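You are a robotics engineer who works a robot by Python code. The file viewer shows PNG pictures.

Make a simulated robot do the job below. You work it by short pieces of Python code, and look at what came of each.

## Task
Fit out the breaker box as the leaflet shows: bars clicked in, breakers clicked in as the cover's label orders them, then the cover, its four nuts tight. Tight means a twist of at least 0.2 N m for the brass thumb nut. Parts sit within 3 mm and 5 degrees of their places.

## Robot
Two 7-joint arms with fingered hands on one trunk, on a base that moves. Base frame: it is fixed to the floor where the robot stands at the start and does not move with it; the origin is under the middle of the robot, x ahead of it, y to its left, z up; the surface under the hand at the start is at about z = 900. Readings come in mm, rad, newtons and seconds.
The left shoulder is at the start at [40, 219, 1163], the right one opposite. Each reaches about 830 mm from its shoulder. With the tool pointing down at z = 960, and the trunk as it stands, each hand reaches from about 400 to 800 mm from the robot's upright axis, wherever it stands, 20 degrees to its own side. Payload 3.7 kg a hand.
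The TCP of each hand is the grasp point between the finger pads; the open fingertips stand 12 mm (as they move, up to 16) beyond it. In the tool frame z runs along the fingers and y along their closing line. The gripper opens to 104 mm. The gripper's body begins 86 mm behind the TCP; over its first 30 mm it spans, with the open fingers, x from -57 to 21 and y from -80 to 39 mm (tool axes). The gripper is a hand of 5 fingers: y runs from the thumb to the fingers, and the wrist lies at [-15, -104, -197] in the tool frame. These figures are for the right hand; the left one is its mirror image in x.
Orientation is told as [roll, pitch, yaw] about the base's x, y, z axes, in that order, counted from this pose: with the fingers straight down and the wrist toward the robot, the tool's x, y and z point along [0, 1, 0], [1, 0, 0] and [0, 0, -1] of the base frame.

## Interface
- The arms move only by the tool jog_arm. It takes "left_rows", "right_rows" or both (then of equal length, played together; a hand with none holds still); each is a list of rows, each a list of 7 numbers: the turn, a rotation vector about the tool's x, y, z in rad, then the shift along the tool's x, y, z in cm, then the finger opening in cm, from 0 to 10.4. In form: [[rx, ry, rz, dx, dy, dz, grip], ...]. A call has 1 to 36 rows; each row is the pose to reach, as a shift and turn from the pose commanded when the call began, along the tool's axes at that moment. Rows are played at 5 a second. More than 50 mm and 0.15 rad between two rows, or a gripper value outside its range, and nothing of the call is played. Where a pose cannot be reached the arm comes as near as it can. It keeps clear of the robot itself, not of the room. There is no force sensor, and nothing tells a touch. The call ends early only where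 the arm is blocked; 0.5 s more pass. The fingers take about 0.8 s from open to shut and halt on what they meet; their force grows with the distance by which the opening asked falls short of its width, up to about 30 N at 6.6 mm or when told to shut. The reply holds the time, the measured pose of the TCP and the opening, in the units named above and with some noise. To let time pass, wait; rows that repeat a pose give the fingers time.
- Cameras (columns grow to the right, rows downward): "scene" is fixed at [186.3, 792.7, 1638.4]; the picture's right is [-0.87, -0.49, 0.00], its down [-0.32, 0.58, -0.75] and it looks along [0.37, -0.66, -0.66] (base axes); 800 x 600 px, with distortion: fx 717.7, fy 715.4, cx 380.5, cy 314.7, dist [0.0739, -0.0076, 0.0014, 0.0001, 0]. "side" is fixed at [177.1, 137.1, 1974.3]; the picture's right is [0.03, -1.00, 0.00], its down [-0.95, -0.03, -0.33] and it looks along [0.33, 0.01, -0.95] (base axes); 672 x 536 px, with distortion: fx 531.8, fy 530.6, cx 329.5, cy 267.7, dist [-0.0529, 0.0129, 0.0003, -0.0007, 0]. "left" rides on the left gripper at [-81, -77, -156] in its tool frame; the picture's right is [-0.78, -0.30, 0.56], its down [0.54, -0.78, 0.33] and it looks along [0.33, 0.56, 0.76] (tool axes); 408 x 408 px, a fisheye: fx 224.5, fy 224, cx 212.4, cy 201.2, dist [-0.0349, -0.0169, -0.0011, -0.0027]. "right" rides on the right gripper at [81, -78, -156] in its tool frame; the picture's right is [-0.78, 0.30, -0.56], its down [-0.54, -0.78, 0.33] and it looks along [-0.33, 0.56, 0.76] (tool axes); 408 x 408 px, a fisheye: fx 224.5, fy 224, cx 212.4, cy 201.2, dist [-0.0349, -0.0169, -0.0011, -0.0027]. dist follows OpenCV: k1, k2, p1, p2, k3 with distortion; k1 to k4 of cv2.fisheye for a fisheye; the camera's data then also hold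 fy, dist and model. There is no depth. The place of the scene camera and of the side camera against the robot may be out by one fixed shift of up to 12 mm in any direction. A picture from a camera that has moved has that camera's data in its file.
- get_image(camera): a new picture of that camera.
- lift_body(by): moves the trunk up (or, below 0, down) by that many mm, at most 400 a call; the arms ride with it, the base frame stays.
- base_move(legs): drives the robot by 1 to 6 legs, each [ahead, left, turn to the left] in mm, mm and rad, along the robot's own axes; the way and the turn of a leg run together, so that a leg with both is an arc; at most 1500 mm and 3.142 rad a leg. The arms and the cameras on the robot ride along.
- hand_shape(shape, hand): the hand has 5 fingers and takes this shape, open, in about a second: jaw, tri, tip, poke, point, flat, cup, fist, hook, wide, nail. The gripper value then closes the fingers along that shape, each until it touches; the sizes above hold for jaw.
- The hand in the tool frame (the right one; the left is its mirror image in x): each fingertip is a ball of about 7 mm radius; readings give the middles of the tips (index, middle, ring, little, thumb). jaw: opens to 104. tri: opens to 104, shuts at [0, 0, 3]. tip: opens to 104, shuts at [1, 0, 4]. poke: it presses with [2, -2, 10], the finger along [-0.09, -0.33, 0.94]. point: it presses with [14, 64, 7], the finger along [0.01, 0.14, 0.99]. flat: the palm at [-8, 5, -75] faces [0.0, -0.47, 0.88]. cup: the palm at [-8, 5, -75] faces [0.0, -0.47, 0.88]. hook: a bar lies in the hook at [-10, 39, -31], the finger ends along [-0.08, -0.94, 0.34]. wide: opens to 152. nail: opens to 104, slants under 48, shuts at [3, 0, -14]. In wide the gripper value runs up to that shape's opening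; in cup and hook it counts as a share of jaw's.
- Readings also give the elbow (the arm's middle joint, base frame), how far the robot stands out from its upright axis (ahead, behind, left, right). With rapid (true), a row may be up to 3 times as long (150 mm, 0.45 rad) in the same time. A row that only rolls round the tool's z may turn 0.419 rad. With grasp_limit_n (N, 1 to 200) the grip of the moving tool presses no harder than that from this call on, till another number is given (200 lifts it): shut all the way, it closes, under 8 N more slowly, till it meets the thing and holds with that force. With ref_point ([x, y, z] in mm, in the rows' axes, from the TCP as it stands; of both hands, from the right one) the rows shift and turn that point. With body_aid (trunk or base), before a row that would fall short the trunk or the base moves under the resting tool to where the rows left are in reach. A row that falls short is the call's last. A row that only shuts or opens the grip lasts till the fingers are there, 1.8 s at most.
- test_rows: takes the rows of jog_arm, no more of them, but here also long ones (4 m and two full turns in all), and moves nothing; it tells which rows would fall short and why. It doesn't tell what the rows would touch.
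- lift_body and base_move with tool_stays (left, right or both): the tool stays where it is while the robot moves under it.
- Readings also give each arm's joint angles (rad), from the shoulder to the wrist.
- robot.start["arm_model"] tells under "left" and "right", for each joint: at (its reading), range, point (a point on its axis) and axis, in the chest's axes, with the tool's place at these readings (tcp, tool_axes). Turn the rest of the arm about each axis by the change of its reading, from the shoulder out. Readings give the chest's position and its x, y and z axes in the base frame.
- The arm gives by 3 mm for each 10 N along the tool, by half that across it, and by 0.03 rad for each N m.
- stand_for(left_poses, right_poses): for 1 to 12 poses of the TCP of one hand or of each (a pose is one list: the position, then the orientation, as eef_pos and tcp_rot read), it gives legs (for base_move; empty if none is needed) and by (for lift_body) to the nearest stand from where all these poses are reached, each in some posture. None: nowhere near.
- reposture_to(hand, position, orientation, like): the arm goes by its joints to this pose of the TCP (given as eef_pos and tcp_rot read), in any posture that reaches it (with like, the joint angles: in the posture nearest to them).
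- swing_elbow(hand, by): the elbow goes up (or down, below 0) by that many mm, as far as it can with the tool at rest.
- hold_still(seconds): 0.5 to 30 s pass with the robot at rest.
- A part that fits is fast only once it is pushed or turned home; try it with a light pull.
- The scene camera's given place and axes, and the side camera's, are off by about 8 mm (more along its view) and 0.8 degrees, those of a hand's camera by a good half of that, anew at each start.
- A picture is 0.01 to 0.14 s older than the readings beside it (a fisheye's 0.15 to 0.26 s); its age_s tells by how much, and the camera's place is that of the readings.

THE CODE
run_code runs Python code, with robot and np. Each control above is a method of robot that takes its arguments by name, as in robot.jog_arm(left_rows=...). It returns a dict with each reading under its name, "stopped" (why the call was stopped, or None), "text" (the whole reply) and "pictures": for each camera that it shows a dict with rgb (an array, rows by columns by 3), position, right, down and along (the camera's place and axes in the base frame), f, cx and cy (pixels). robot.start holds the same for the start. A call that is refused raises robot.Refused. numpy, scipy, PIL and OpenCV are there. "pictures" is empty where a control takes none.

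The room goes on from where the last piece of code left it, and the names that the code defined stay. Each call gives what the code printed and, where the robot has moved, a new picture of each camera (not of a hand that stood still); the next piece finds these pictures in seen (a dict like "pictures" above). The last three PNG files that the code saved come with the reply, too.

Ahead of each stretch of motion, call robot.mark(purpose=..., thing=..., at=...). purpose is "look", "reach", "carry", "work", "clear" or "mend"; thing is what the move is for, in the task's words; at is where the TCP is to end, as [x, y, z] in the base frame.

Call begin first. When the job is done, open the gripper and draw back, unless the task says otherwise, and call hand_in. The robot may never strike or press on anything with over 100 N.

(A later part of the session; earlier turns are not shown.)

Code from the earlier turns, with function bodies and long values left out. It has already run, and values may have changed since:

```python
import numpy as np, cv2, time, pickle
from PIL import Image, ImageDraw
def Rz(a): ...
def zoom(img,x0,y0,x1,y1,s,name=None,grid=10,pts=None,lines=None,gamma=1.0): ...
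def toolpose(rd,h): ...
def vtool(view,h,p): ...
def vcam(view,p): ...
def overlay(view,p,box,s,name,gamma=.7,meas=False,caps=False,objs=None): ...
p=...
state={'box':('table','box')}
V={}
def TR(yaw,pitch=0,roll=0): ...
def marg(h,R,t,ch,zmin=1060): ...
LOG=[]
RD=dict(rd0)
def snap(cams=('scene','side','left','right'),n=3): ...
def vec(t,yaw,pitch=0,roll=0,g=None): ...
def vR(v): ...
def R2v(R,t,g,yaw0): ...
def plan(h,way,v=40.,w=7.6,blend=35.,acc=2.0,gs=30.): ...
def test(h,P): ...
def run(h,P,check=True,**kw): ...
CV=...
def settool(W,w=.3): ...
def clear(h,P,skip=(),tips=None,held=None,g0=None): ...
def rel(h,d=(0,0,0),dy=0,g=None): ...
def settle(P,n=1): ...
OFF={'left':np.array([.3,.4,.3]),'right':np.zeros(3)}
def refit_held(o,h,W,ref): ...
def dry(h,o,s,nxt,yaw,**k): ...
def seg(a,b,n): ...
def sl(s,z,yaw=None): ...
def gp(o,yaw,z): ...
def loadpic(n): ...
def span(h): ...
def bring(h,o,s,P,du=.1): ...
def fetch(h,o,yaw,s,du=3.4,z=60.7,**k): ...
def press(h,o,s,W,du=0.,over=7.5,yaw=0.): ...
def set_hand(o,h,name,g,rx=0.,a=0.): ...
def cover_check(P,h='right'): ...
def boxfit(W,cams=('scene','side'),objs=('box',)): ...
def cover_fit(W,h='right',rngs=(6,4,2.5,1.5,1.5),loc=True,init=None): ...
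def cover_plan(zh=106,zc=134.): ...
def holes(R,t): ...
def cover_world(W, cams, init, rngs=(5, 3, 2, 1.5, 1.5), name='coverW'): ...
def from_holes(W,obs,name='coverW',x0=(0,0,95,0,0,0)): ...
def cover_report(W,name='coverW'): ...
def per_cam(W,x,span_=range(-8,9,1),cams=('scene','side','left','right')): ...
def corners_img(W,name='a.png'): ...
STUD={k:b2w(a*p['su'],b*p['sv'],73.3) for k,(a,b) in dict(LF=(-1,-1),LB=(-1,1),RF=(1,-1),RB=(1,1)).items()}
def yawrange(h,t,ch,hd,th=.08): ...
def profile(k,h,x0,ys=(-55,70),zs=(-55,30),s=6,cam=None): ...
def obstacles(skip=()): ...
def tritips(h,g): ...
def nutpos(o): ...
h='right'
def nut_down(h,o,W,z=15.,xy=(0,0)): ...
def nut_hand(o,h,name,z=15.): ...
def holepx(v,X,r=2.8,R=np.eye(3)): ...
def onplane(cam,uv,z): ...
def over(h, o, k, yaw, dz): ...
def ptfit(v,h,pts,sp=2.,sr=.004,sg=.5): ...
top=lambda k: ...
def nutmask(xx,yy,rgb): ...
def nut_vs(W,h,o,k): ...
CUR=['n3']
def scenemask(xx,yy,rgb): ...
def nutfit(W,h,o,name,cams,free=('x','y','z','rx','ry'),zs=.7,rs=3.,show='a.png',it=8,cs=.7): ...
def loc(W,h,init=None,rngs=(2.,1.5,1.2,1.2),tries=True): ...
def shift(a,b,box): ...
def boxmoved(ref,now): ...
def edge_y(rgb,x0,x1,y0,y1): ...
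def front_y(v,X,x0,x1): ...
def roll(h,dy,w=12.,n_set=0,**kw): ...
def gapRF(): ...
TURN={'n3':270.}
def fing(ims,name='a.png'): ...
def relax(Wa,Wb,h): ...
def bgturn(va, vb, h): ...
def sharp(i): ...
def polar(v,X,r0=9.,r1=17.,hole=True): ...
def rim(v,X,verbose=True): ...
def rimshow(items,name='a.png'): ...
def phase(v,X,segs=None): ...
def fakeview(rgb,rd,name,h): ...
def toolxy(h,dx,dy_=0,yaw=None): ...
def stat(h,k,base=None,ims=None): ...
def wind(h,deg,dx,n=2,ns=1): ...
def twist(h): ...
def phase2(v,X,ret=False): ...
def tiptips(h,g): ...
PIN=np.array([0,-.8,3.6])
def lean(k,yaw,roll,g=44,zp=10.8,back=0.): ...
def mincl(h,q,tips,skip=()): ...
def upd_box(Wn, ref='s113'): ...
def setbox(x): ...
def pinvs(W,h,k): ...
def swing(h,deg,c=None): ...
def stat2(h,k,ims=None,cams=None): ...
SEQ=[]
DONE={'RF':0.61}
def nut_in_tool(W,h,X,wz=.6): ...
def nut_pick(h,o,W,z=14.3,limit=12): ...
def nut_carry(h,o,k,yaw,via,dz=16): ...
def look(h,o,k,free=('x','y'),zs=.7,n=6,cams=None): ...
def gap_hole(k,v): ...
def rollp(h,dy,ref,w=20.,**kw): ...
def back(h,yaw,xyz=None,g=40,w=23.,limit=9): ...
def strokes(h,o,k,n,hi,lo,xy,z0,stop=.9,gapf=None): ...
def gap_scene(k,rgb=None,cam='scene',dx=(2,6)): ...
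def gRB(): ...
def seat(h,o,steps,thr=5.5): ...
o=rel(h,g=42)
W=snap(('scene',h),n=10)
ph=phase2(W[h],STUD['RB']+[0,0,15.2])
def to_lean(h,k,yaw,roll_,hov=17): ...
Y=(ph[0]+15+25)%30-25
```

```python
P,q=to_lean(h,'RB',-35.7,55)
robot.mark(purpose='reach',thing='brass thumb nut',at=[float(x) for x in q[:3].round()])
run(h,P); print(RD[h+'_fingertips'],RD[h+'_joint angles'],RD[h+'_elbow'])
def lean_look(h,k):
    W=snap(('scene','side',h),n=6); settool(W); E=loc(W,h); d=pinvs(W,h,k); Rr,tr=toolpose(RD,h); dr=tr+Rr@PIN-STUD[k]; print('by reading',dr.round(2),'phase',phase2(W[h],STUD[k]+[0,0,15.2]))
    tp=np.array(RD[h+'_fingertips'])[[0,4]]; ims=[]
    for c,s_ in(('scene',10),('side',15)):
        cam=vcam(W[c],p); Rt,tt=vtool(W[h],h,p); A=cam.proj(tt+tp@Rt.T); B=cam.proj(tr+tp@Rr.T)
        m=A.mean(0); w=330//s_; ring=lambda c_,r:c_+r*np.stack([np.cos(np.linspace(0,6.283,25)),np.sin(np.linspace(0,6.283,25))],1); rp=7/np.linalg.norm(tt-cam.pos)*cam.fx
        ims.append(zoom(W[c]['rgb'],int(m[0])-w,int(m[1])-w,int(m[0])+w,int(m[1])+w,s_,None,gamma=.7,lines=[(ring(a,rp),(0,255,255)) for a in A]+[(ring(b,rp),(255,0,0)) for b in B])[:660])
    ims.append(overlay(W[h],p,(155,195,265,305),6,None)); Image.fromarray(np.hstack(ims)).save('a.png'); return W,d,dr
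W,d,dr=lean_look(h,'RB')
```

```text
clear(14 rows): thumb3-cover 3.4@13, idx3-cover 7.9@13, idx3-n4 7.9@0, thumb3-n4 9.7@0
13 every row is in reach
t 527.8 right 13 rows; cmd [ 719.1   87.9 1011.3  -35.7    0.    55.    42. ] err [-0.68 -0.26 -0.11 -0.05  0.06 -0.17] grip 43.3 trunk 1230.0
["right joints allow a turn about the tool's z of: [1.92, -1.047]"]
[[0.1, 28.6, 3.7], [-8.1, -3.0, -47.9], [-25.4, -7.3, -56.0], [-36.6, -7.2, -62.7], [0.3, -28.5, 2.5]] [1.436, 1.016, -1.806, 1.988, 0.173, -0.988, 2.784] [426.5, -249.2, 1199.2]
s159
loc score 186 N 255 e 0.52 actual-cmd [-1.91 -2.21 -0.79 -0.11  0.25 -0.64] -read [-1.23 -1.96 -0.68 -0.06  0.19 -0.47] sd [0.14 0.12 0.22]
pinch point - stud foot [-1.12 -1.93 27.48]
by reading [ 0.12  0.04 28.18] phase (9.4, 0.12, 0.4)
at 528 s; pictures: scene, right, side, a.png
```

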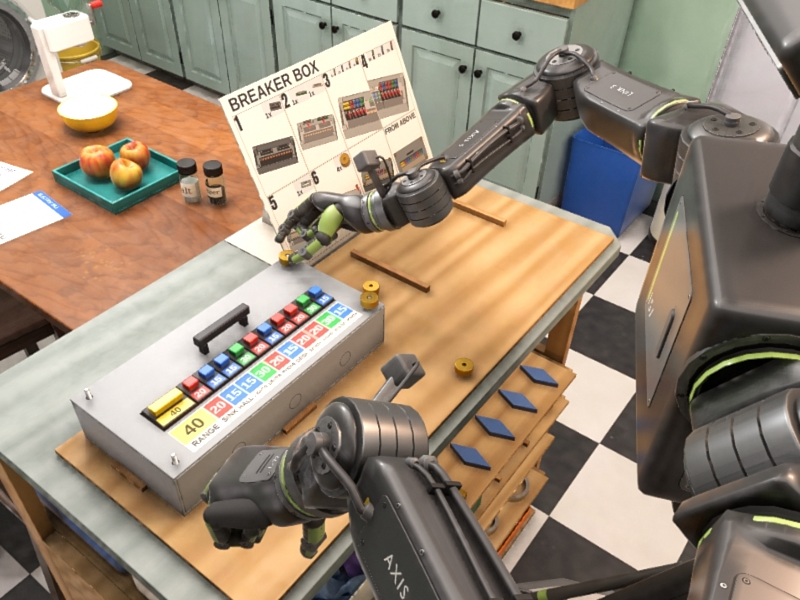

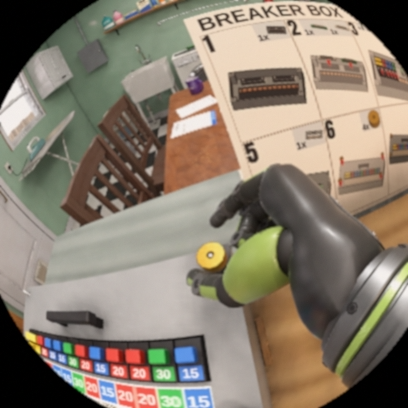

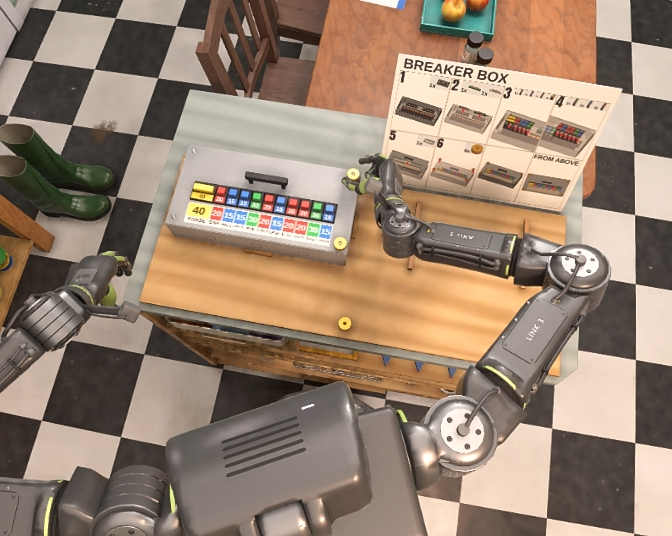

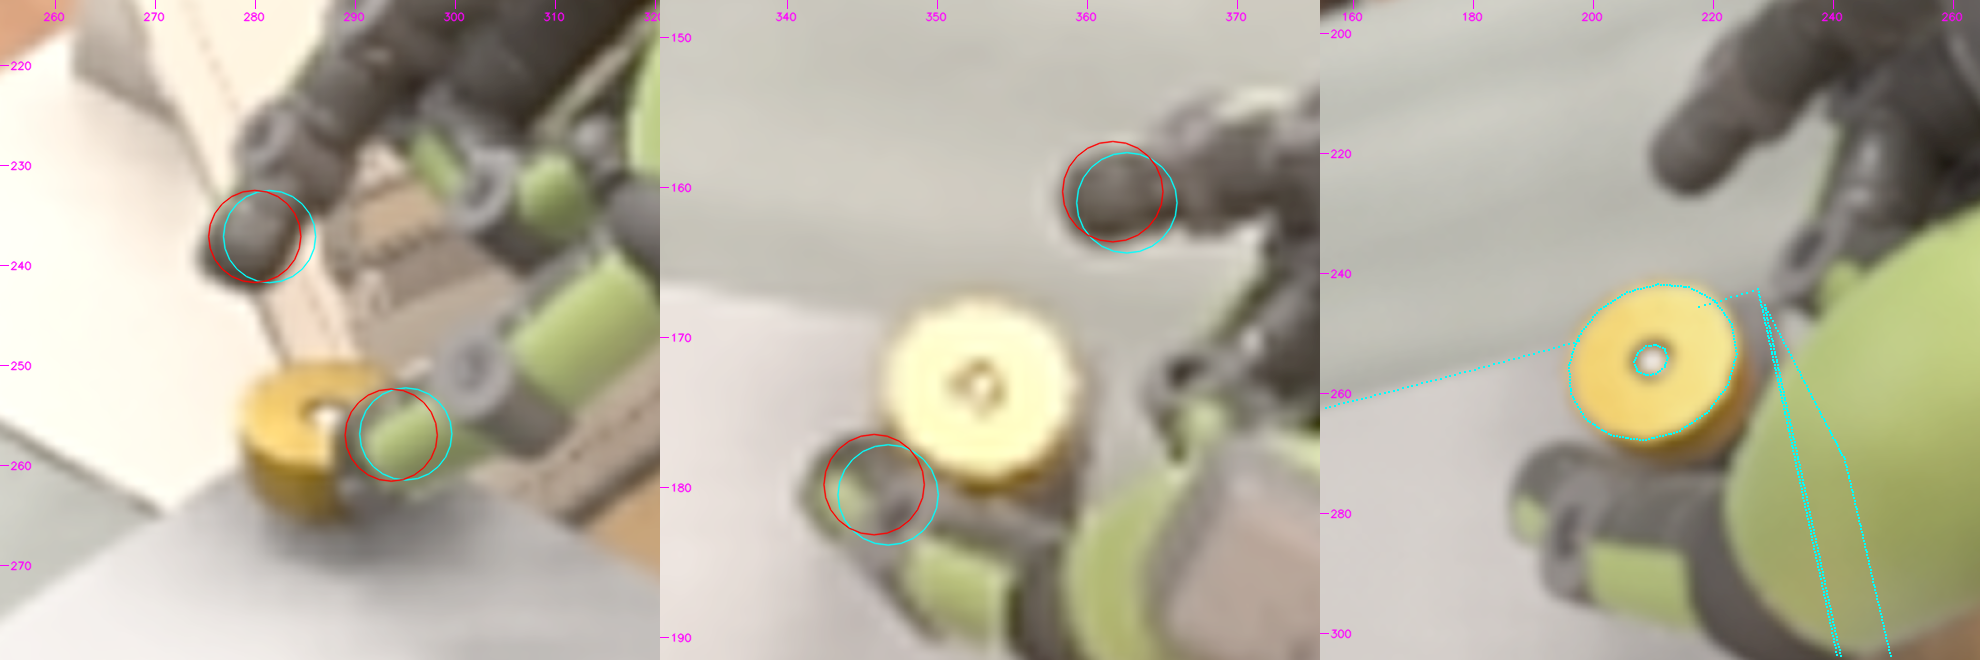

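```python
def lean_grip(h,k,d,dr):
    m=.25*d+.75*dr; mv=np.array([0,0,10.3])-m; assert np.linalg.norm(mv[:2])<6
    q=rel(h,mv); s_=q.copy(); s_[6]=0; P=plan(h,[rel(h,(mv[0],mv[1],mv[2]*.4)),q],v=10,blend=2)
    run(h,np.vstack([P,q,s_,s_,s_]),check=False,grasp_limit_n=200); return stat2(h,k,SEQ)
def yawerr(W,h): return (R2v(*vtool(W[h],h,p),0,CV[h][3])-CV[h])[3]
def lean_turn(h,k,deg):
    n=int(np.ceil(deg/5)); P=[swing(h,deg*(i+1)/n) for i in range(n)]; run(h,P+[P[-1]]*2); return stat2(h,k,SEQ)
SEQ=[]; Wa=lean_grip(h,'RB',d,dr); y0=yawerr(Wa,h)
robot.mark(purpose='work',thing='brass thumb nut',at=[float(x) for x in CV[h][:3].round()])
Wb=lean_turn(h,'RB',15); print('give',yawerr(Wb,h)-y0)
```

```text
t 531.0 right 8 rows; cmd [719.3  88.3 993.6 -35.7   0.   55.    0. ] err [ 3.23  3.49  0.8   0.12 -0.17  0.  ] grip 18.9 trunk 1231.5
["right joints allow a turn about the tool's z of: [1.92, -1.047]"]
s160
loc score 194 N 272 e 0.54 actual-cmd [ 0.78  2.05  1.24  0.05  0.02 -0.33] -read [-2.45 -1.44  0.44 -0.07  0.19 -0.33] sd [0.11 0.11 0.2 ]
pinch point - stud foot [ 1.76  2.8  11.81]
  tips [[3.0, 12.5, 3.3], [-0.3, -18.3, 2.4]] read err [ 3.23  3.49  0.8   0.12 -0.17  0.  ] chest [100.6, 163.7, 1231.5] phase (8.6, 0.13, 1.0)
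t 532.2 right 5 rows; cmd [718.6  88.7 993.6 -50.7   0.   55.    0. ] err [ 5.03  4.32  1.3   0.62 -0.34  0.58] grip 18.2 trunk 1230.9
["right joints allow a turn about the tool's z of: [1.571, -2.793]"]
s161
loc score 161 N 224 e 0.54 actual-cmd [ 3.28  4.87  1.79  0.59 -0.42  0.47] -read [-1.75  0.55  0.5  -0.04 -0.08 -0.11] sd [0.12 0.1  0.26]
pinch point - stud foot [ 4.27  5.64 12.4 ]
  tips [[2.3, 11.8, 1.8], [0.5, -16.2, 1.2]] read err [ 5.03  4.32  1.3   0.62 -0.34  0.58] chest [103.3, 165.2, 1230.9] phase (5.0, 0.13, 1.1)
give 0.5388015042422012
at 532 s; pictures: scene, right, side, a.png
```

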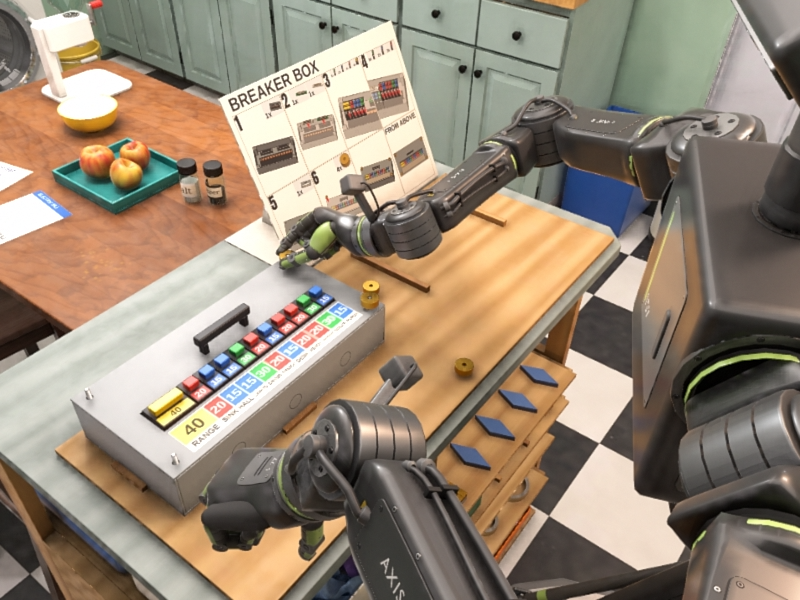

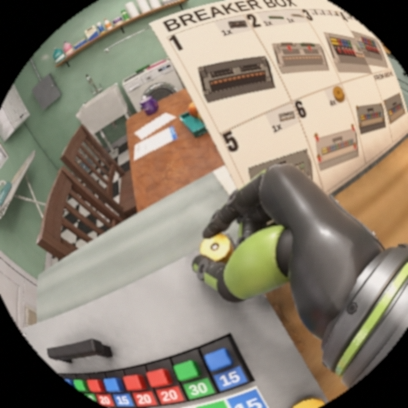

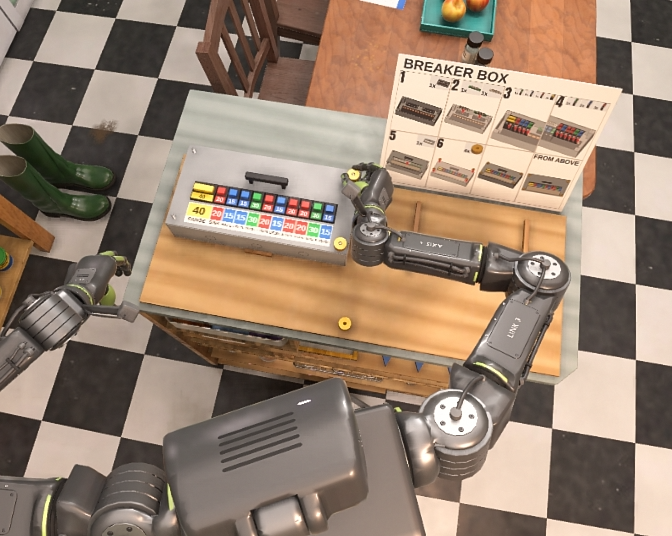

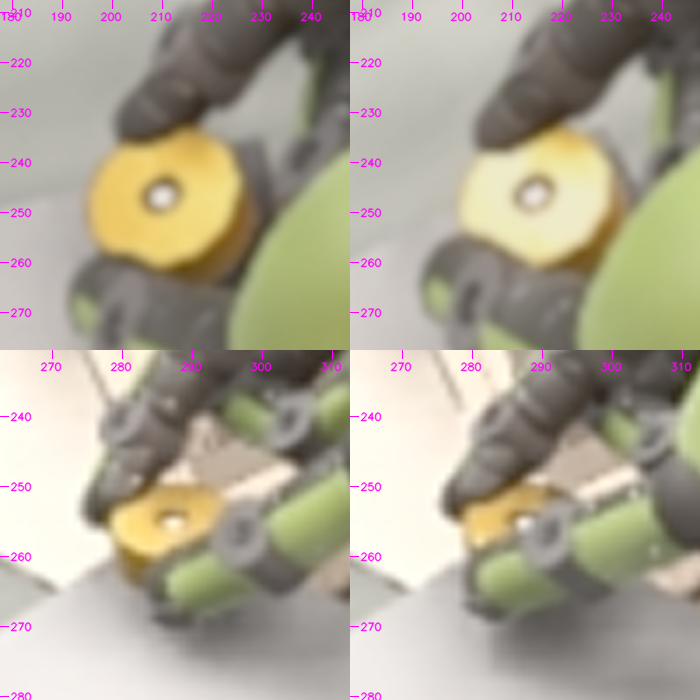

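```python
print(RD[h+'_joint angles'],RD[h+'_elbow'])
o=rel(h,g=42); run(h,[o,o],check=False); Wd=stat2(h,'RB',SEQ,cams=('scene','side',h)); relax(Wb,Wd,h); bgturn(Wb[h],Wd[h],h); boxmoved('s113',Wd['scene'])
Rr,tr=toolpose(RD,h); print(tr+Rr@PIN-STUD['RB'],RD[h+'_joint angles'])
```

```text
[1.11, 0.873, -1.459, 1.969, 0.084, -1.36, 2.768] [438.7, -218.0, 1135.7]
t 533.9 right 2 rows; cmd [718.6  88.7 993.6 -50.7   0.   55.   42. ] err [-0.77 -0.28 -1.2   0.17 -0.23  0.18] grip 43.1 trunk 1229.7
["right joints allow a turn about the tool's z of: [1.571, -2.793]"]
s162
loc score 177 N 259 e 0.59 actual-cmd [-1.98 -0.72 -0.55 -0.01 -0.2   0.09] -read [-1.21 -0.43  0.66 -0.18  0.03 -0.09] sd [0.11 0.08 0.21]
pinch point - stud foot [-0.98  0.03 10.05]
  tips [[-0.1, 28.2, 5.2], [-0.3, -28.6, 3.2]] read err [-0.77 -0.28 -1.2   0.17 -0.23  0.18] chest [100.0, 162.1, 1229.7] phase (6.6, 0.12, 0.6)
loaded - free: shift [5.26 5.59 2.34] turn deg [ 0.07 -0.44  0.6 ] -> torque about z 0.35 Nm
tracked 484 (far 385), med res 0.77 px: loaded - free: shift [5.52 5.7  2.39] turn deg [ 0.14 -0.4   0.65] -> 0.38 Nm
left brk [-0.04  0.29]; right brk [0.16 0.34]; LB corner [-0.08 -0.02]; n1 [-0.7  -1.15]; 
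[0.23 0.47 9.4 ] [1.107, 0.876, -1.463, 1.974, 0.089, -1.372, 2.77]
at 534 s; pictures: scene, right, side, a.png
```

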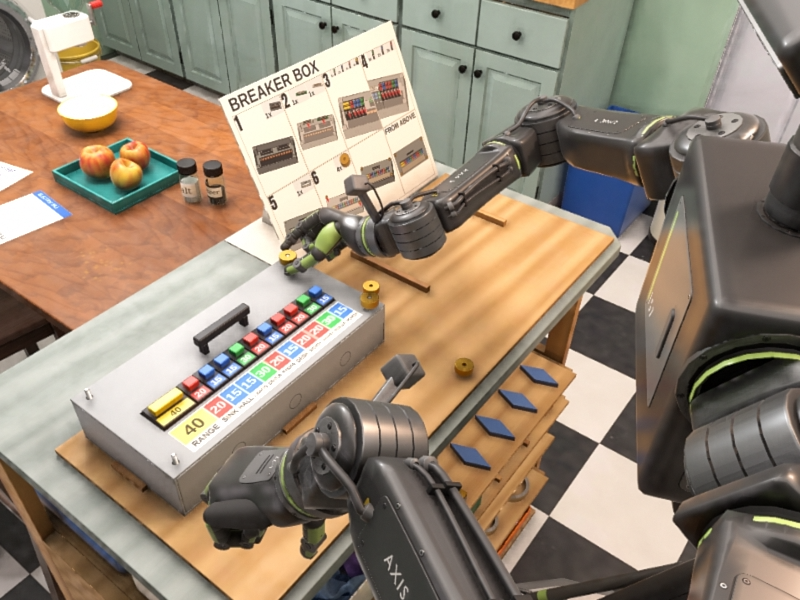

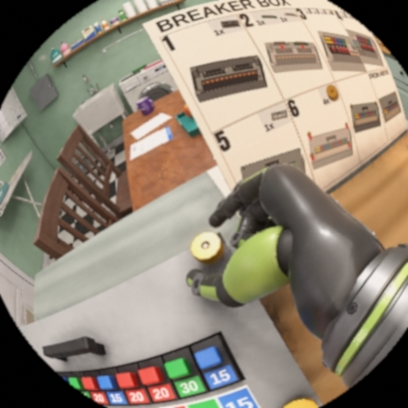

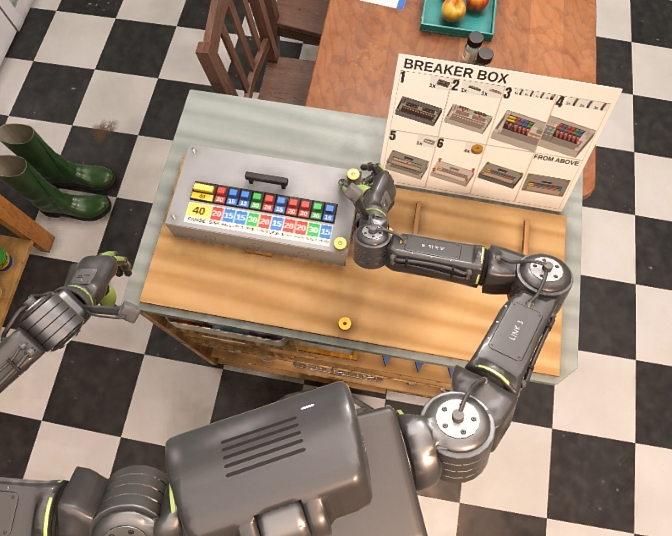

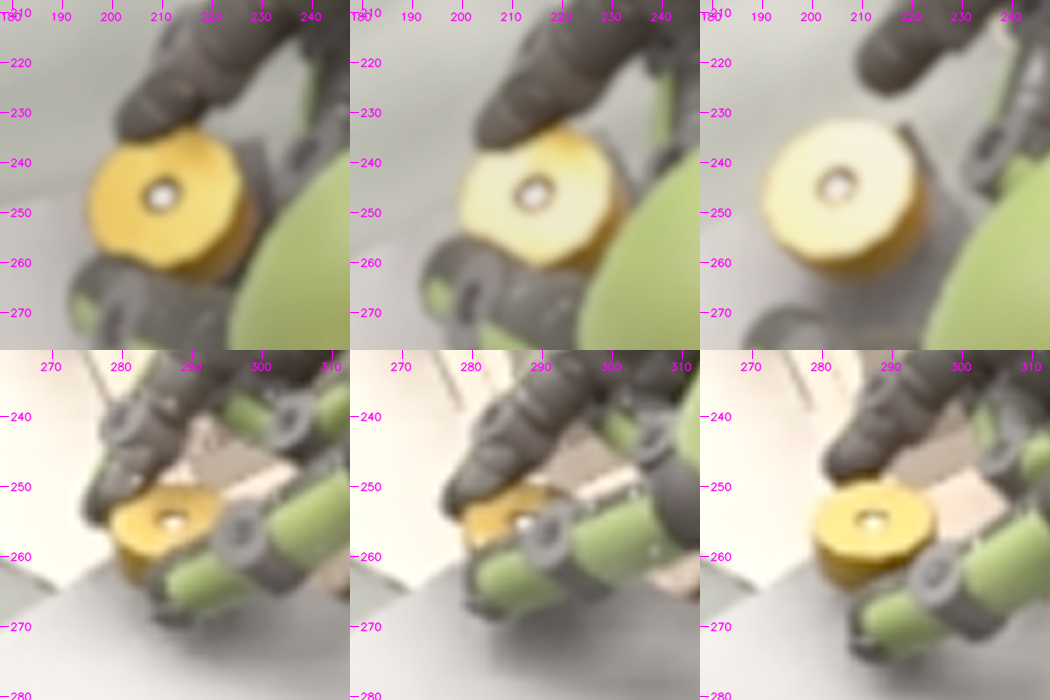

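```python
print([(e[1]['t'],e[1][h+'_elbow']) for e in LOG[-4:]])
q=swing(h,-42.3); fw=vR(q)[:,2].copy(); fw[2]=0; fw/=np.linalg.norm(fw); q[:3]-=fw*1.5; q[2]+=.3
m=swing(h,-21); m[2]+=3
P=settle(plan(h,[m,q],w=8.,blend=0),3); clear(h,P,tips=tiptips(h,42),g0=42)
robot.mark(purpose='reach',thing='brass thumb nut',at=[float(x) for x in q[:3].round()])
run(h,P); print(RD[h+'_joint angles'],RD[h+'_elbow']); W,d,dr=lean_look(h,'RB'); print('along fingers',d@fw,dr@fw)
```

```text
[(527.8, [426.5, -249.2, 1199.2]), (531.0, [423.6, -246.3, 1176.4]), (532.2, [438.7, -218.0, 1135.7]), (533.9, [436.1, -219.9, 1134.1])]
clear(11 rows): thumb3-cover 3.0@7, idx3-cover 5.5@0, thumb3-n4 8.0@3, idx3-n4 9.2@3, thumb2-cover 14.8@0
t 536.8 right 11 rows; cmd [720.5  86.7 993.9  -8.4   0.   55.   42. ] err [-0.48 -0.75 -0.8  -0.02  0.11  0.06] grip 42.6 trunk 1229.2
["right joints allow a turn about the tool's z of: [2.793, -2.269]"]
[1.339, 1.117, -1.712, 1.744, 0.489, -0.257, 2.176] [402.4, -273.3, 1191.3]
s163
loc score 240 N 304 e 0.45 actual-cmd [ 0.34 -1.56 -0.86 -0.1   0.26 -0.09] -read [ 0.82 -0.81 -0.05 -0.07  0.14 -0.15] sd [0.16 0.13 0.24]
pinch point - stud foot [ 1.11 -2.29 10.03]
by reading [ 0.29 -1.48 10.09] phase (8.1, 0.12, 0.8)
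along fingers -2.1064603248358447 -1.4222410578571285
at 537 s; pictures: scene, right, side, a.png
```

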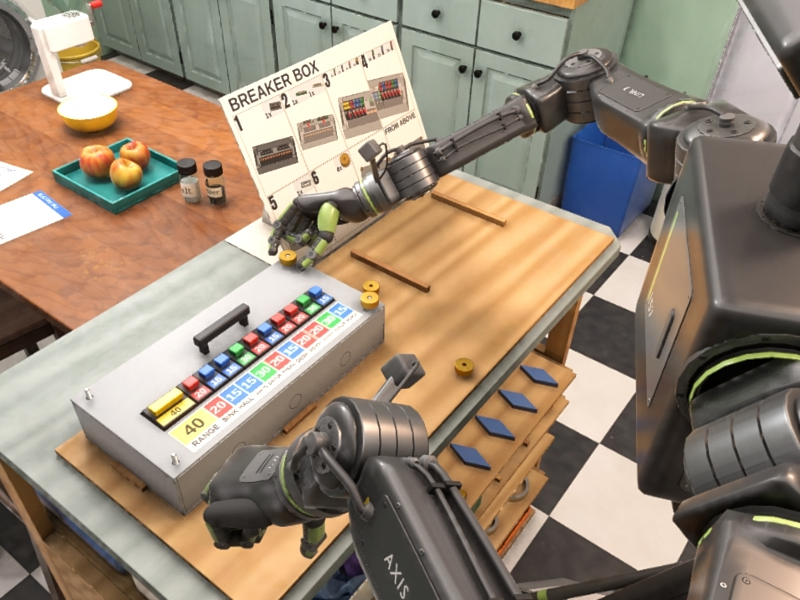

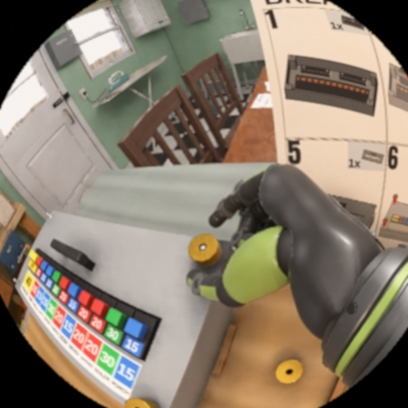

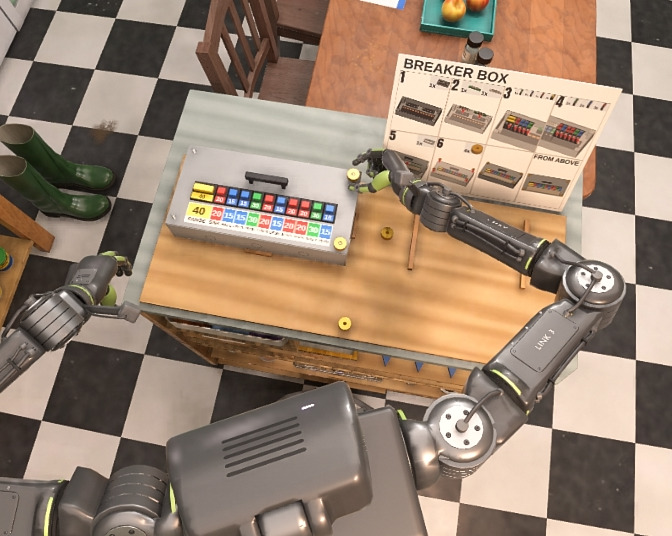

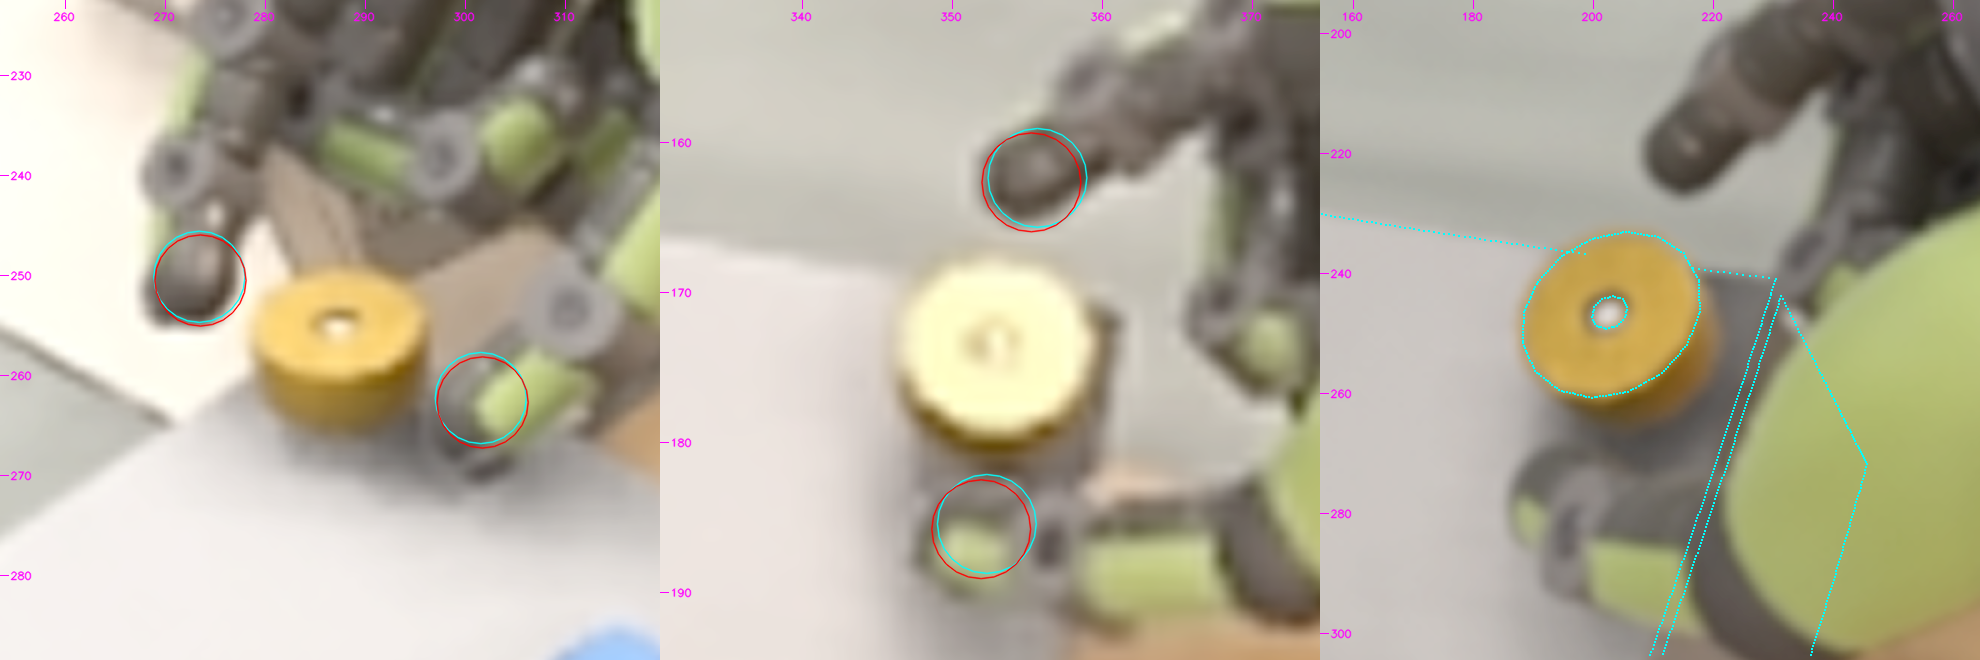

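```python
s_=rel(h,g=0); run(h,[s_,s_,s_],check=False,grasp_limit_n=200); SEQ=[]; Wa=stat2(h,'RB',SEQ); y0=yawerr(Wa,h)
dd=pinvs(Wa,h,'RB')-d; print('moved',dd.round(2),'along',dd@fw)
if np.linalg.norm(dd[:2])<3:
    robot.mark(purpose='work',thing='brass thumb nut',at=[float(x) for x in CV[h][:3].round()])
    Wb=lean_turn(h,'RB',14); print('give',yawerr(Wb,h)-y0)
```

```text
t 538.9 right 3 rows; cmd [720.5  86.7 993.9  -8.4   0.   55.    0. ] err [-0.38 -0.85 -1.   -0.08  0.    0.12] grip 18.6 trunk 1229.2
["right joints allow a turn about the tool's z of: [2.793, -2.269]"]
s164
loc score 238 N 301 e 0.45 actual-cmd [-0.84 -1.42 -1.66 -0.19  0.24 -0.1 ] -read [-0.45 -0.57 -0.66 -0.11  0.24 -0.22] sd [0.17 0.12 0.24]
pinch point - stud foot [-0.06 -2.15  9.23]
  tips [[-0.1, 14.8, 4.2], [1.2, -20.0, 2.7]] read err [-0.38 -0.85 -1.   -0.08  0.    0.12] chest [99.9, 161.7, 1229.2] phase (6.8, 0.05, 2.8)
pinch point - stud foot [-0.06 -2.15  9.23]
moved [-1.17  0.14 -0.81] along -0.033392098872543956
t 540.4 right 5 rows; cmd [719.7  86.7 993.9 -22.4   0.   55.    0. ] err [-1.24  0.55 -1.3   0.4   0.4  -0.05] grip 18.2 trunk 1230.1
["right joints allow a turn about the tool's z of: [2.793, -0.698]"]
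s165
loc score 190 N 252 e 0.49 actual-cmd [-1.85 -0.44 -0.62  0.36  0.37 -0.13] -read [-0.61 -0.98  0.69 -0.04 -0.04 -0.08] sd [0.13 0.14 0.22]
pinch point - stud foot [-1.11 -1.17 10.27]
  tips [[0.0, 14.8, 4.1], [-1.0, -18.2, 2.2]] read err [-1.24  0.55 -1.3   0.4   0.4  -0.05] chest [98.4, 160.2, 1230.1] phase (7.1, 0.1, 1.5)
give 0.5501242216423066
at 540 s; pictures: scene, right, side, a.png
```

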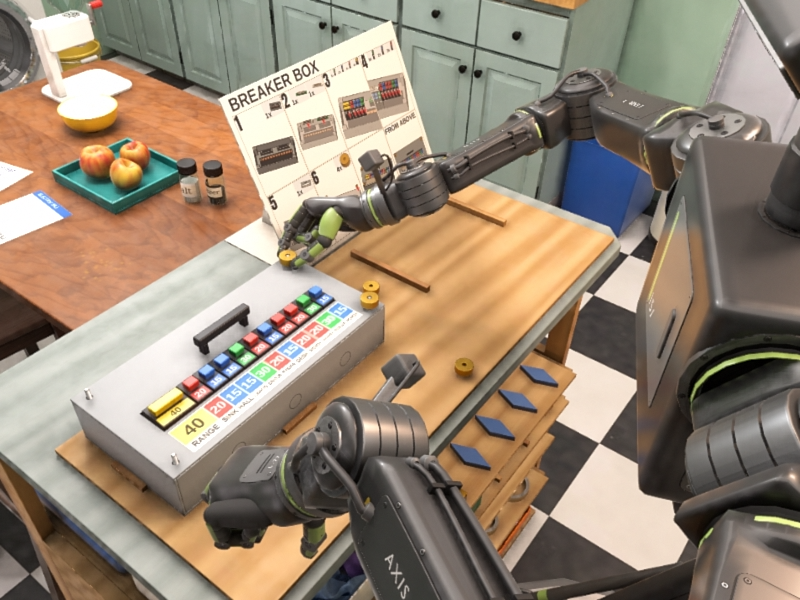

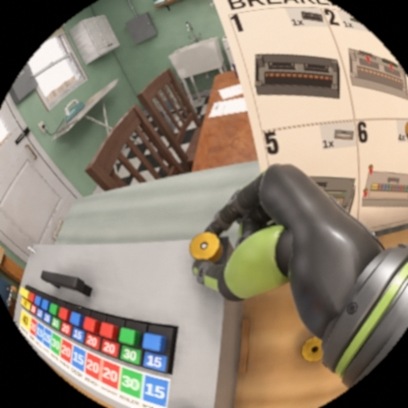

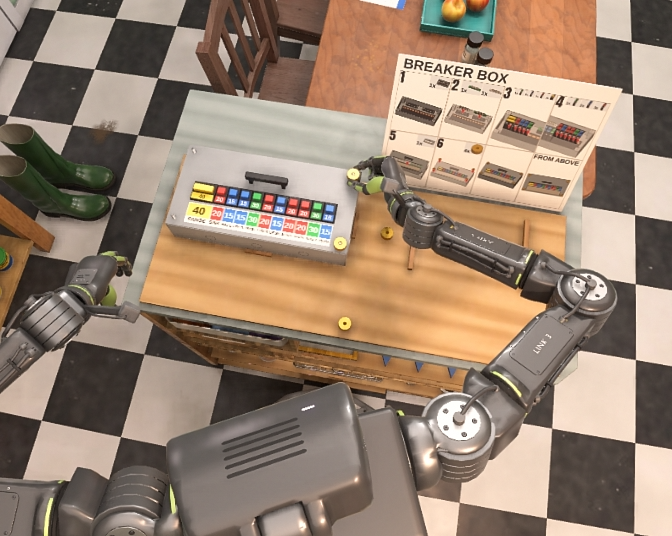

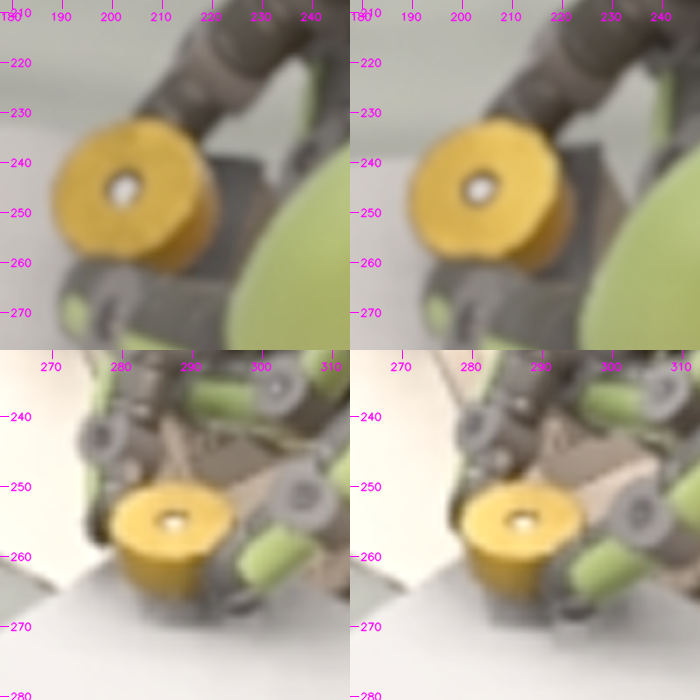

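```python
Wc=lean_turn(h,'RB',6); print('give',yawerr(Wc,h)-y0)
robot.mark(purpose='clear',thing='brass thumb nut',at=[float(x) for x in (CV[h][:3]+[0,0,40]).round()])
o=rel(h,g=42); run(h,[o,o],check=False); Wd=stat2(h,'RB',SEQ); relax(Wc,Wd,h); bgturn(Wc[h],Wd[h],h); boxmoved('s113',Wd['scene'])
```

```text
t 541.6 right 4 rows; cmd [719.4  86.7 993.9 -28.4   0.   55.    0. ] err [-1.82  0.19  0.2   0.78  0.46  0.  ] grip 16.4 trunk 1230.1
["right joints allow a turn about the tool's z of: [1.745, -0.698]"]
s166
loc score 200 N 282 e 0.55 actual-cmd [-2.63  0.28 -0.65  0.8   0.52  0.07] -read [-0.8   0.09 -0.85  0.02  0.06  0.06] sd [0.11 0.14 0.21]
pinch point - stud foot [-1.91 -0.43 10.25]
  tips [[1.5, 16.1, 4.9], [-2.1, -17.1, 1.6]] read err [-1.82  0.19  0.2   0.78  0.46  0.  ] chest [98.0, 160.2, 1230.1] phase (3.7, 0.12, 1.2)
give 0.9900895215653804
t 543.3 right 2 rows; cmd [719.4  86.7 993.9 -28.4   0.   55.   42. ] err [ 0.08  0.09 -1.3  -0.02  0.   -0.4 ] grip 44.0 trunk 1229.6
["right joints allow a turn about the tool's z of: [1.745, -0.698]"]
s167
loc score 191 N 291 e 0.64 actual-cmd [-1.01  0.26 -1.88  0.11  0.17 -0.3 ] -read [-1.08  0.17 -0.57  0.13  0.17  0.09] sd [0.12 0.13 0.2 ]
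pinch point - stud foot [-0.25 -0.48  9.  ]
  tips [[0.2, 27.8, 4.3], [0.2, -30.6, 2.9]] read err [ 0.08  0.09 -1.3  -0.02  0.   -0.4 ] chest [100.0, 159.7, 1229.6] phase (7.5, 0.13, 0.6)
loaded - free: shift [-1.62  0.03  1.23] turn deg [0.49 0.13 0.69] -> torque about z 0.40 Nm
tracked 460 (far 322), med res 0.37 px: loaded - free: shift [-1.2  -0.27  2.  ] turn deg [0.29 0.24 0.76] -> 0.44 Nm
left brk [-0.05  0.34]; right brk [0.16 0.38]; LB corner [-0.08  0.01]; n1 [ 0.01 -0.73];
at 543 s; pictures: scene, right, side, a.png
```

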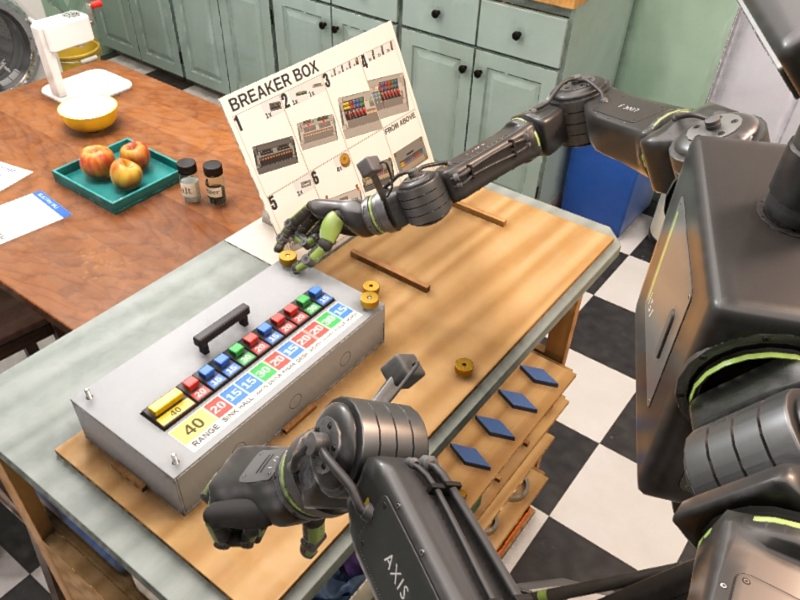

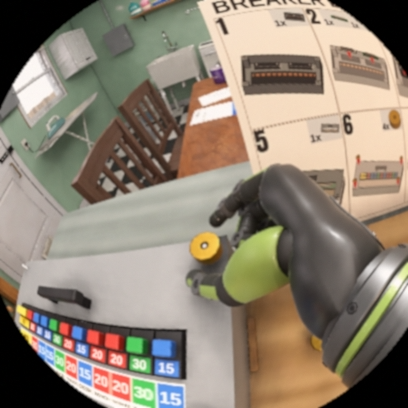

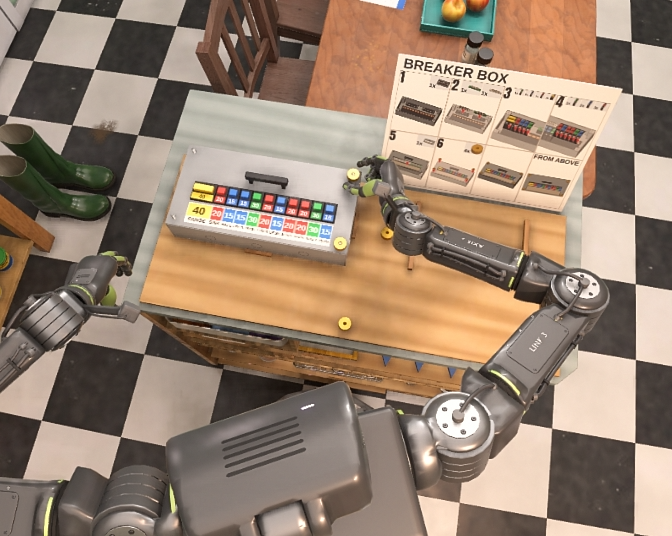

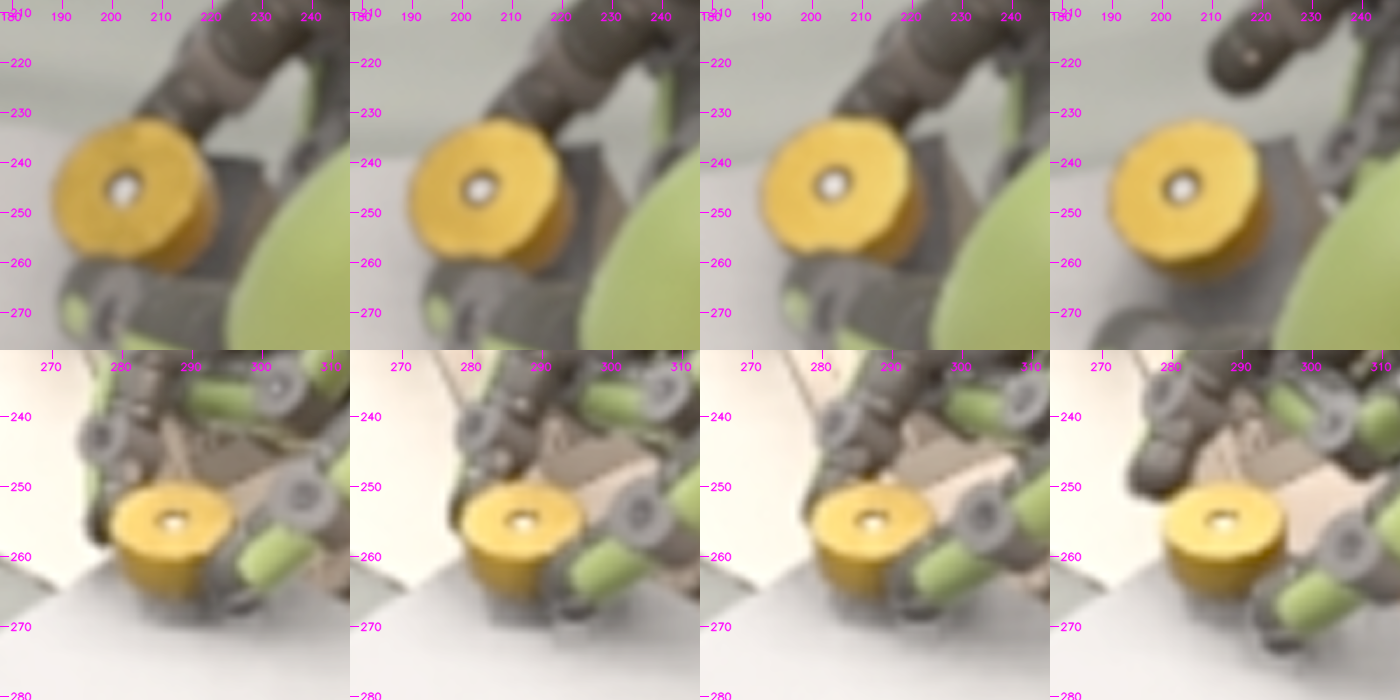

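```python
DONE['RB']=0.42
Wn=snap(('scene',),n=8); setbox(upd_box(Wn))
for o,k in(('n3','RF'),('n4','RB')): p[o+'S.x'],p[o+'S.y']=STUD[k][:2]
def chest_at(x,y,hdg): return Rz(np.radians(hdg)),np.array([x+4*np.cos(np.radians(hdg)),y+4*np.sin(np.radians(hdg)),1231.])
def rng_(hh,t,ch_,th=.15,roll_=0,k=None,zmin=1080):
    ys=np.arange(-270,181,10); ok=[]
    for y in ys:
        R=TR(y,0,roll_); ok.append(marg(hh,R,t if k is None else lean(k,y,roll_)[:3],ch_,zmin=zmin)[0]>th)
    out=[];s0=None
    for y,o in zip(list(ys)+[999],ok+[False]):
        if o and s0 is None: s0=y
        if not o and s0 is not None: out.append((int(s0),int(last))); s0=None
        last=y
    return out
for (x,y) in((96,162),(108,240),(120,310)):
    for hdg in(-15,-30,-45):
        c_=chest_at(x,y,hdg)
        print((x,y,hdg),'LB',rng_('left',STUD['LB']+[0,0,15],c_),'LF',rng_('left',STUD['LF']+[0,0,15],c_),'n2',rng_('left',nutpos('n2')+[0,0,15],c_),'n1',rng_('left',nutpos('n1')+[0,0,15],c_),'leanLB',rng_('left',None,c_,roll_=-55,k='LB'),'leanLF',rng_('left',None,c_,roll_=-55,k='LF'))
print([phase2(V[k],nutpos(o)+[0,0,15.1]) for k,o in(('s151right','n2'),('s152right','n2'),('s131right','n1'),('s134right','n1'),('s146right','n1'),('s147right','n1'))])
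```

```text
s168
box shift [-0.51  0.34] turn -0.126 deg res [ 0.06 -0.03  0.08 -0.07 -0.09 -0.1  -0.1  -0.13  0.05  0.33]
{'LF': array([618.87, 459.58, 980.95]), 'LB': array([775.08, 434.21, 980.95]), 'RF': array([563.12, 116.34, 980.95]), 'RB': array([719.33,  90.97, 980.95])}
(96, 162, -15) LB [(-270, -260), (-70, 100)] LF [(-270, -250), (-220, 110), (140, 180)] n2 [(-130, 60)] n1 [(-270, -70), (-10, 20), (80, 180)] leanLB [(-270, -220), (-10, 140)] leanLF [(-270, -270), (-50, 90)]
(96, 162, -30) LB [(-270, -230), (-90, 130)] LF [(-270, 180)] n2 [(-170, 80)] n1 [(-270, -110), (60, 180)] leanLB [(-270, -210), (-10, 150)] leanLF [(-250, -230), (-180, -180), (-60, 50), (110, 130), (180, 180)]
(96, 162, -45) LB [(-270, -210), (-100, 150)] LF [(-270, 180)] n2 [(-240, 60), (120, 180)] n1 [(-270, -140), (50, 180)] leanLB [(-270, -200), (-20, 160)] leanLF [(-240, -160), (-60, 50), (120, 180)]
(108, 240, -15) LB [(-270, -260), (-80, 100)] LF [(-270, -260), (-200, 100), (160, 180)] n2 [(-110, 20)] n1 [(-260, 30), (100, 180)] leanLB [(-270, -220), (-20, 140)] leanLF [(-70, 40)]
(108, 240, -30) LB [(-270, -230), (-110, 130)] LF [(-270, -270), (-230, 0), (30, 90), (130, 180)] n2 [(-150, 70)] n1 [(-270, -80), (-30, 10), (70, 180)] leanLB [(-270, -230), (-210, -210), (-30, 130), (150, 150)] leanLF [(-160, -160), (-80, 30)]
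(108, 240, -45) LB [(-270, -180), (-140, 180)] LF [(-270, -20), (70, 180)] n2 [(-210, 70), (150, 180)] n1 [(-270, -120), (50, 180)] leanLB [(-270, -200), (-30, 160)] leanLF [(-240, -180), (-150, -150), (-80, 30), (120, 180)]
(120, 310, -15) LB [(-270, -260), (-100, 100)] LF [(-210, 80), (150, 180)] n2 [(-90, -20)] n1 [(-200, 0), (160, 180)] leanLB [(-270, -230), (-30, 130)] leanLF [(-80, 20)]
(120, 310, -30) LB [(-270, -230), (-130, 130)] LF [(-220, -30), (40, 70), (140, 180)] n2 [(-120, 30)] n1 [(-270, 20), (80, 180)] leanLB [(-270, -240), (-40, 120)] leanLF [(-100, 10)]
(120, 310, -45) LB [(-270, -190), (-160, 170)] LF [(-260, -50), (70, 80), (100, 180)] n2 [(-160, 70)] n1 [(-270, -80), (-50, 0), (60, 180)] leanLB [(-270, -260), (-210, -210), (-50, 100), (150, 150)] leanLF [(-160, -150), (-100, 10)]
[(0.4, 0.17, 0.2), (0.3, 0.15, 0.5), (19.7, 0.11, 0.5), (19.5, 0.12, 0.5), (19.2, 0.06, 1.5), (19.2, 0.11, 1.0)]
at 543 s; pictures: none, as the robot has not moved
```

```python
c=CV[h].copy()
way=[vec(c[:3]+[-2,-2,30],-26,0,52,42),vec([600,-20,1065],-15,0,20,42),vec([500,-130,1080],-5,0,0,42)]
PR=plan(h,way,blend=[12,60],w=8.2,v=38); clear(h,PR,tips=tiptips(h,42),g0=42); print(test(h,PR))
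c_=chest_at(96,162,-32)
for nm,t in(('LB',STUD['LB']),('LF',STUD['LF']),('n1',nutpos('n1')),('n2',nutpos('n2'))): print(nm,yawrange('left',t+[0,0,15],c_,-32))
for k in('LF','LB'):
    out=[]
    for yaw in range(-70,100,15):
        q=lean(k,yaw,-55); m=marg('left',vR(q),q[:3],c_,zmin=1060); cc,w=mincl('left',q,tiptips('left',44)); out.append('%d: m %.1f/%.1f %s %.0f'%(yaw,m[0],m[1],w,cc))
    print(k,' | '.join(out))
for yaw in(-104.6,-74.6,-44.6,-14.6): print(yaw,end=' '); clear('left',[vec(nutpos('n2')+[0,0,14],yaw,0,0,38)],skip=('n2',),tips=tiptips('left',38),g0=38)
```

```text
clear(12 rows): thumb3-n4 7.9@0, idx3-n4 10.6@0
every row is in reach
LB -270:0.5 -260:0.5 -250:0.5 -240:0.5 -230:0.3 -90:0.3 -80:0.5 -70:0.7 -60:0.9 -50:1.0 -40:0.9 -30:0.9 -20:0.9 -10:0.9 0:0.9 10:0.8 20:0.8 30:0.7 40:0.6 50:0.5 60:0.4 70:0.5 80:0.5
LF -270:0.4 -260:0.3 -250:0.3 -240:0.3 -230:0.3 -220:0.4 -210:0.4 -200:0.5 -190:0.4 -180:0.4 -170:0.4 -160:0.4 -150:0.4 -140:0.4 -130:0.4 -120:0.5 -110:0.5 -100:0.6 -90:0.7 -80:0.6 -70:0.6 -60:0.5 -50:0.5 -40:0.5 -30:0.5 -20:0.4 -10:0.3 0:0.3 10:0.3 20:0.2 30:0.2 40:0.2 50:0.3 60:0.3 70:0.4 80:0.4
n1 -270:0.4 -260:0.5 -250:0.5 -240:0.5 -230:0.5 -220:0.5 -210:0.6 -200:0.6 -190:0.6 -180:0.6 -170:0.5 -160:0.5 -150:0.4 -140:0.4 -130:0.3 -120:0.2 -110:0.2 -100:0.1 10:0.1 50:0.1 60:0.2 70:0.3 80:0.3
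n2 -270:0.1 -220:0.1 -200:0.1 -190:0.2 -180:0.2 -170:0.4 -160:0.5 -150:0.6 -140:0.7 -130:0.8 -120:0.9 -110:1.0 -100:1.0 -90:0.9 -80:0.8 -70:0.8 -60:0.7 -50:0.7 -40:0.6 -30:0.6 -20:0.6 -10:0.6 0:0.6 10:0.5 20:0.5 30:0.5 40:0.4 50:0.4 60:0.3 70:0.2 80:0.2
LF -70: m 0.0/0.1 lit1-cover -4 | -55: m 0.2/0.3 lit1-cover 3 | -40: m 0.4/0.6 ring1-cover 13 | -25: m 0.6/0.7 mid2-cover 19 | -10: m 0.6/0.6 idx3-cover 12 | 5: m 0.5/0.5 idx3-cover 12 | 20: m 0.5/0.5 idx3-cover 15 | 35: m 0.3/0.3 thumb2-cover 23 | 50: m 0.2/0.2 thumb2-cover 21 | 65: m 0.1/0.0 thumb2-cover 18 | 80: m 0.0/-0.0 thumb2-cover 15 | 95: m 0.1/0.1 thumb2-cover 15
LB -70: m -1.0/-1.0 idx3-cover 15 | -55: m -1.0/-1.0 thumb2-cover 23 | -40: m -1.0/-1.0 thumb2-cover 21 | -25: m -0.1/-0.1 thumb2-cover 18 | -10: m 0.5/0.5 thumb2-cover 15 | 5: m 0.9/0.8 thumb2-cover 15 | 20: m 0.8/0.8 thumb2-cover 15 | 35: m 0.7/0.6 thumb2-cover 15 | 50: m 0.6/0.1 thumb2-cover 15 | 65: m 0.5/-0.2 lit2-cover 3 | 80: m 0.5/0.2 lit2-cover -2 | 95: m 0.3/0.3 lit1-cover -4
-104.6 clear(1 rows): idx3-board 2.6@0, thumb3-board 2.8@0
-74.6 clear(1 rows): idx3-board 2.6@0, thumb3-board 2.8@0
-44.6 clear(1 rows): idx3-board 2.6@0, thumb3-board 2.8@0
-14.6 clear(1 rows): idx3-board 2.6@0, thumb3-board 2.8@0
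at 543 s; pictures: scene, side
```

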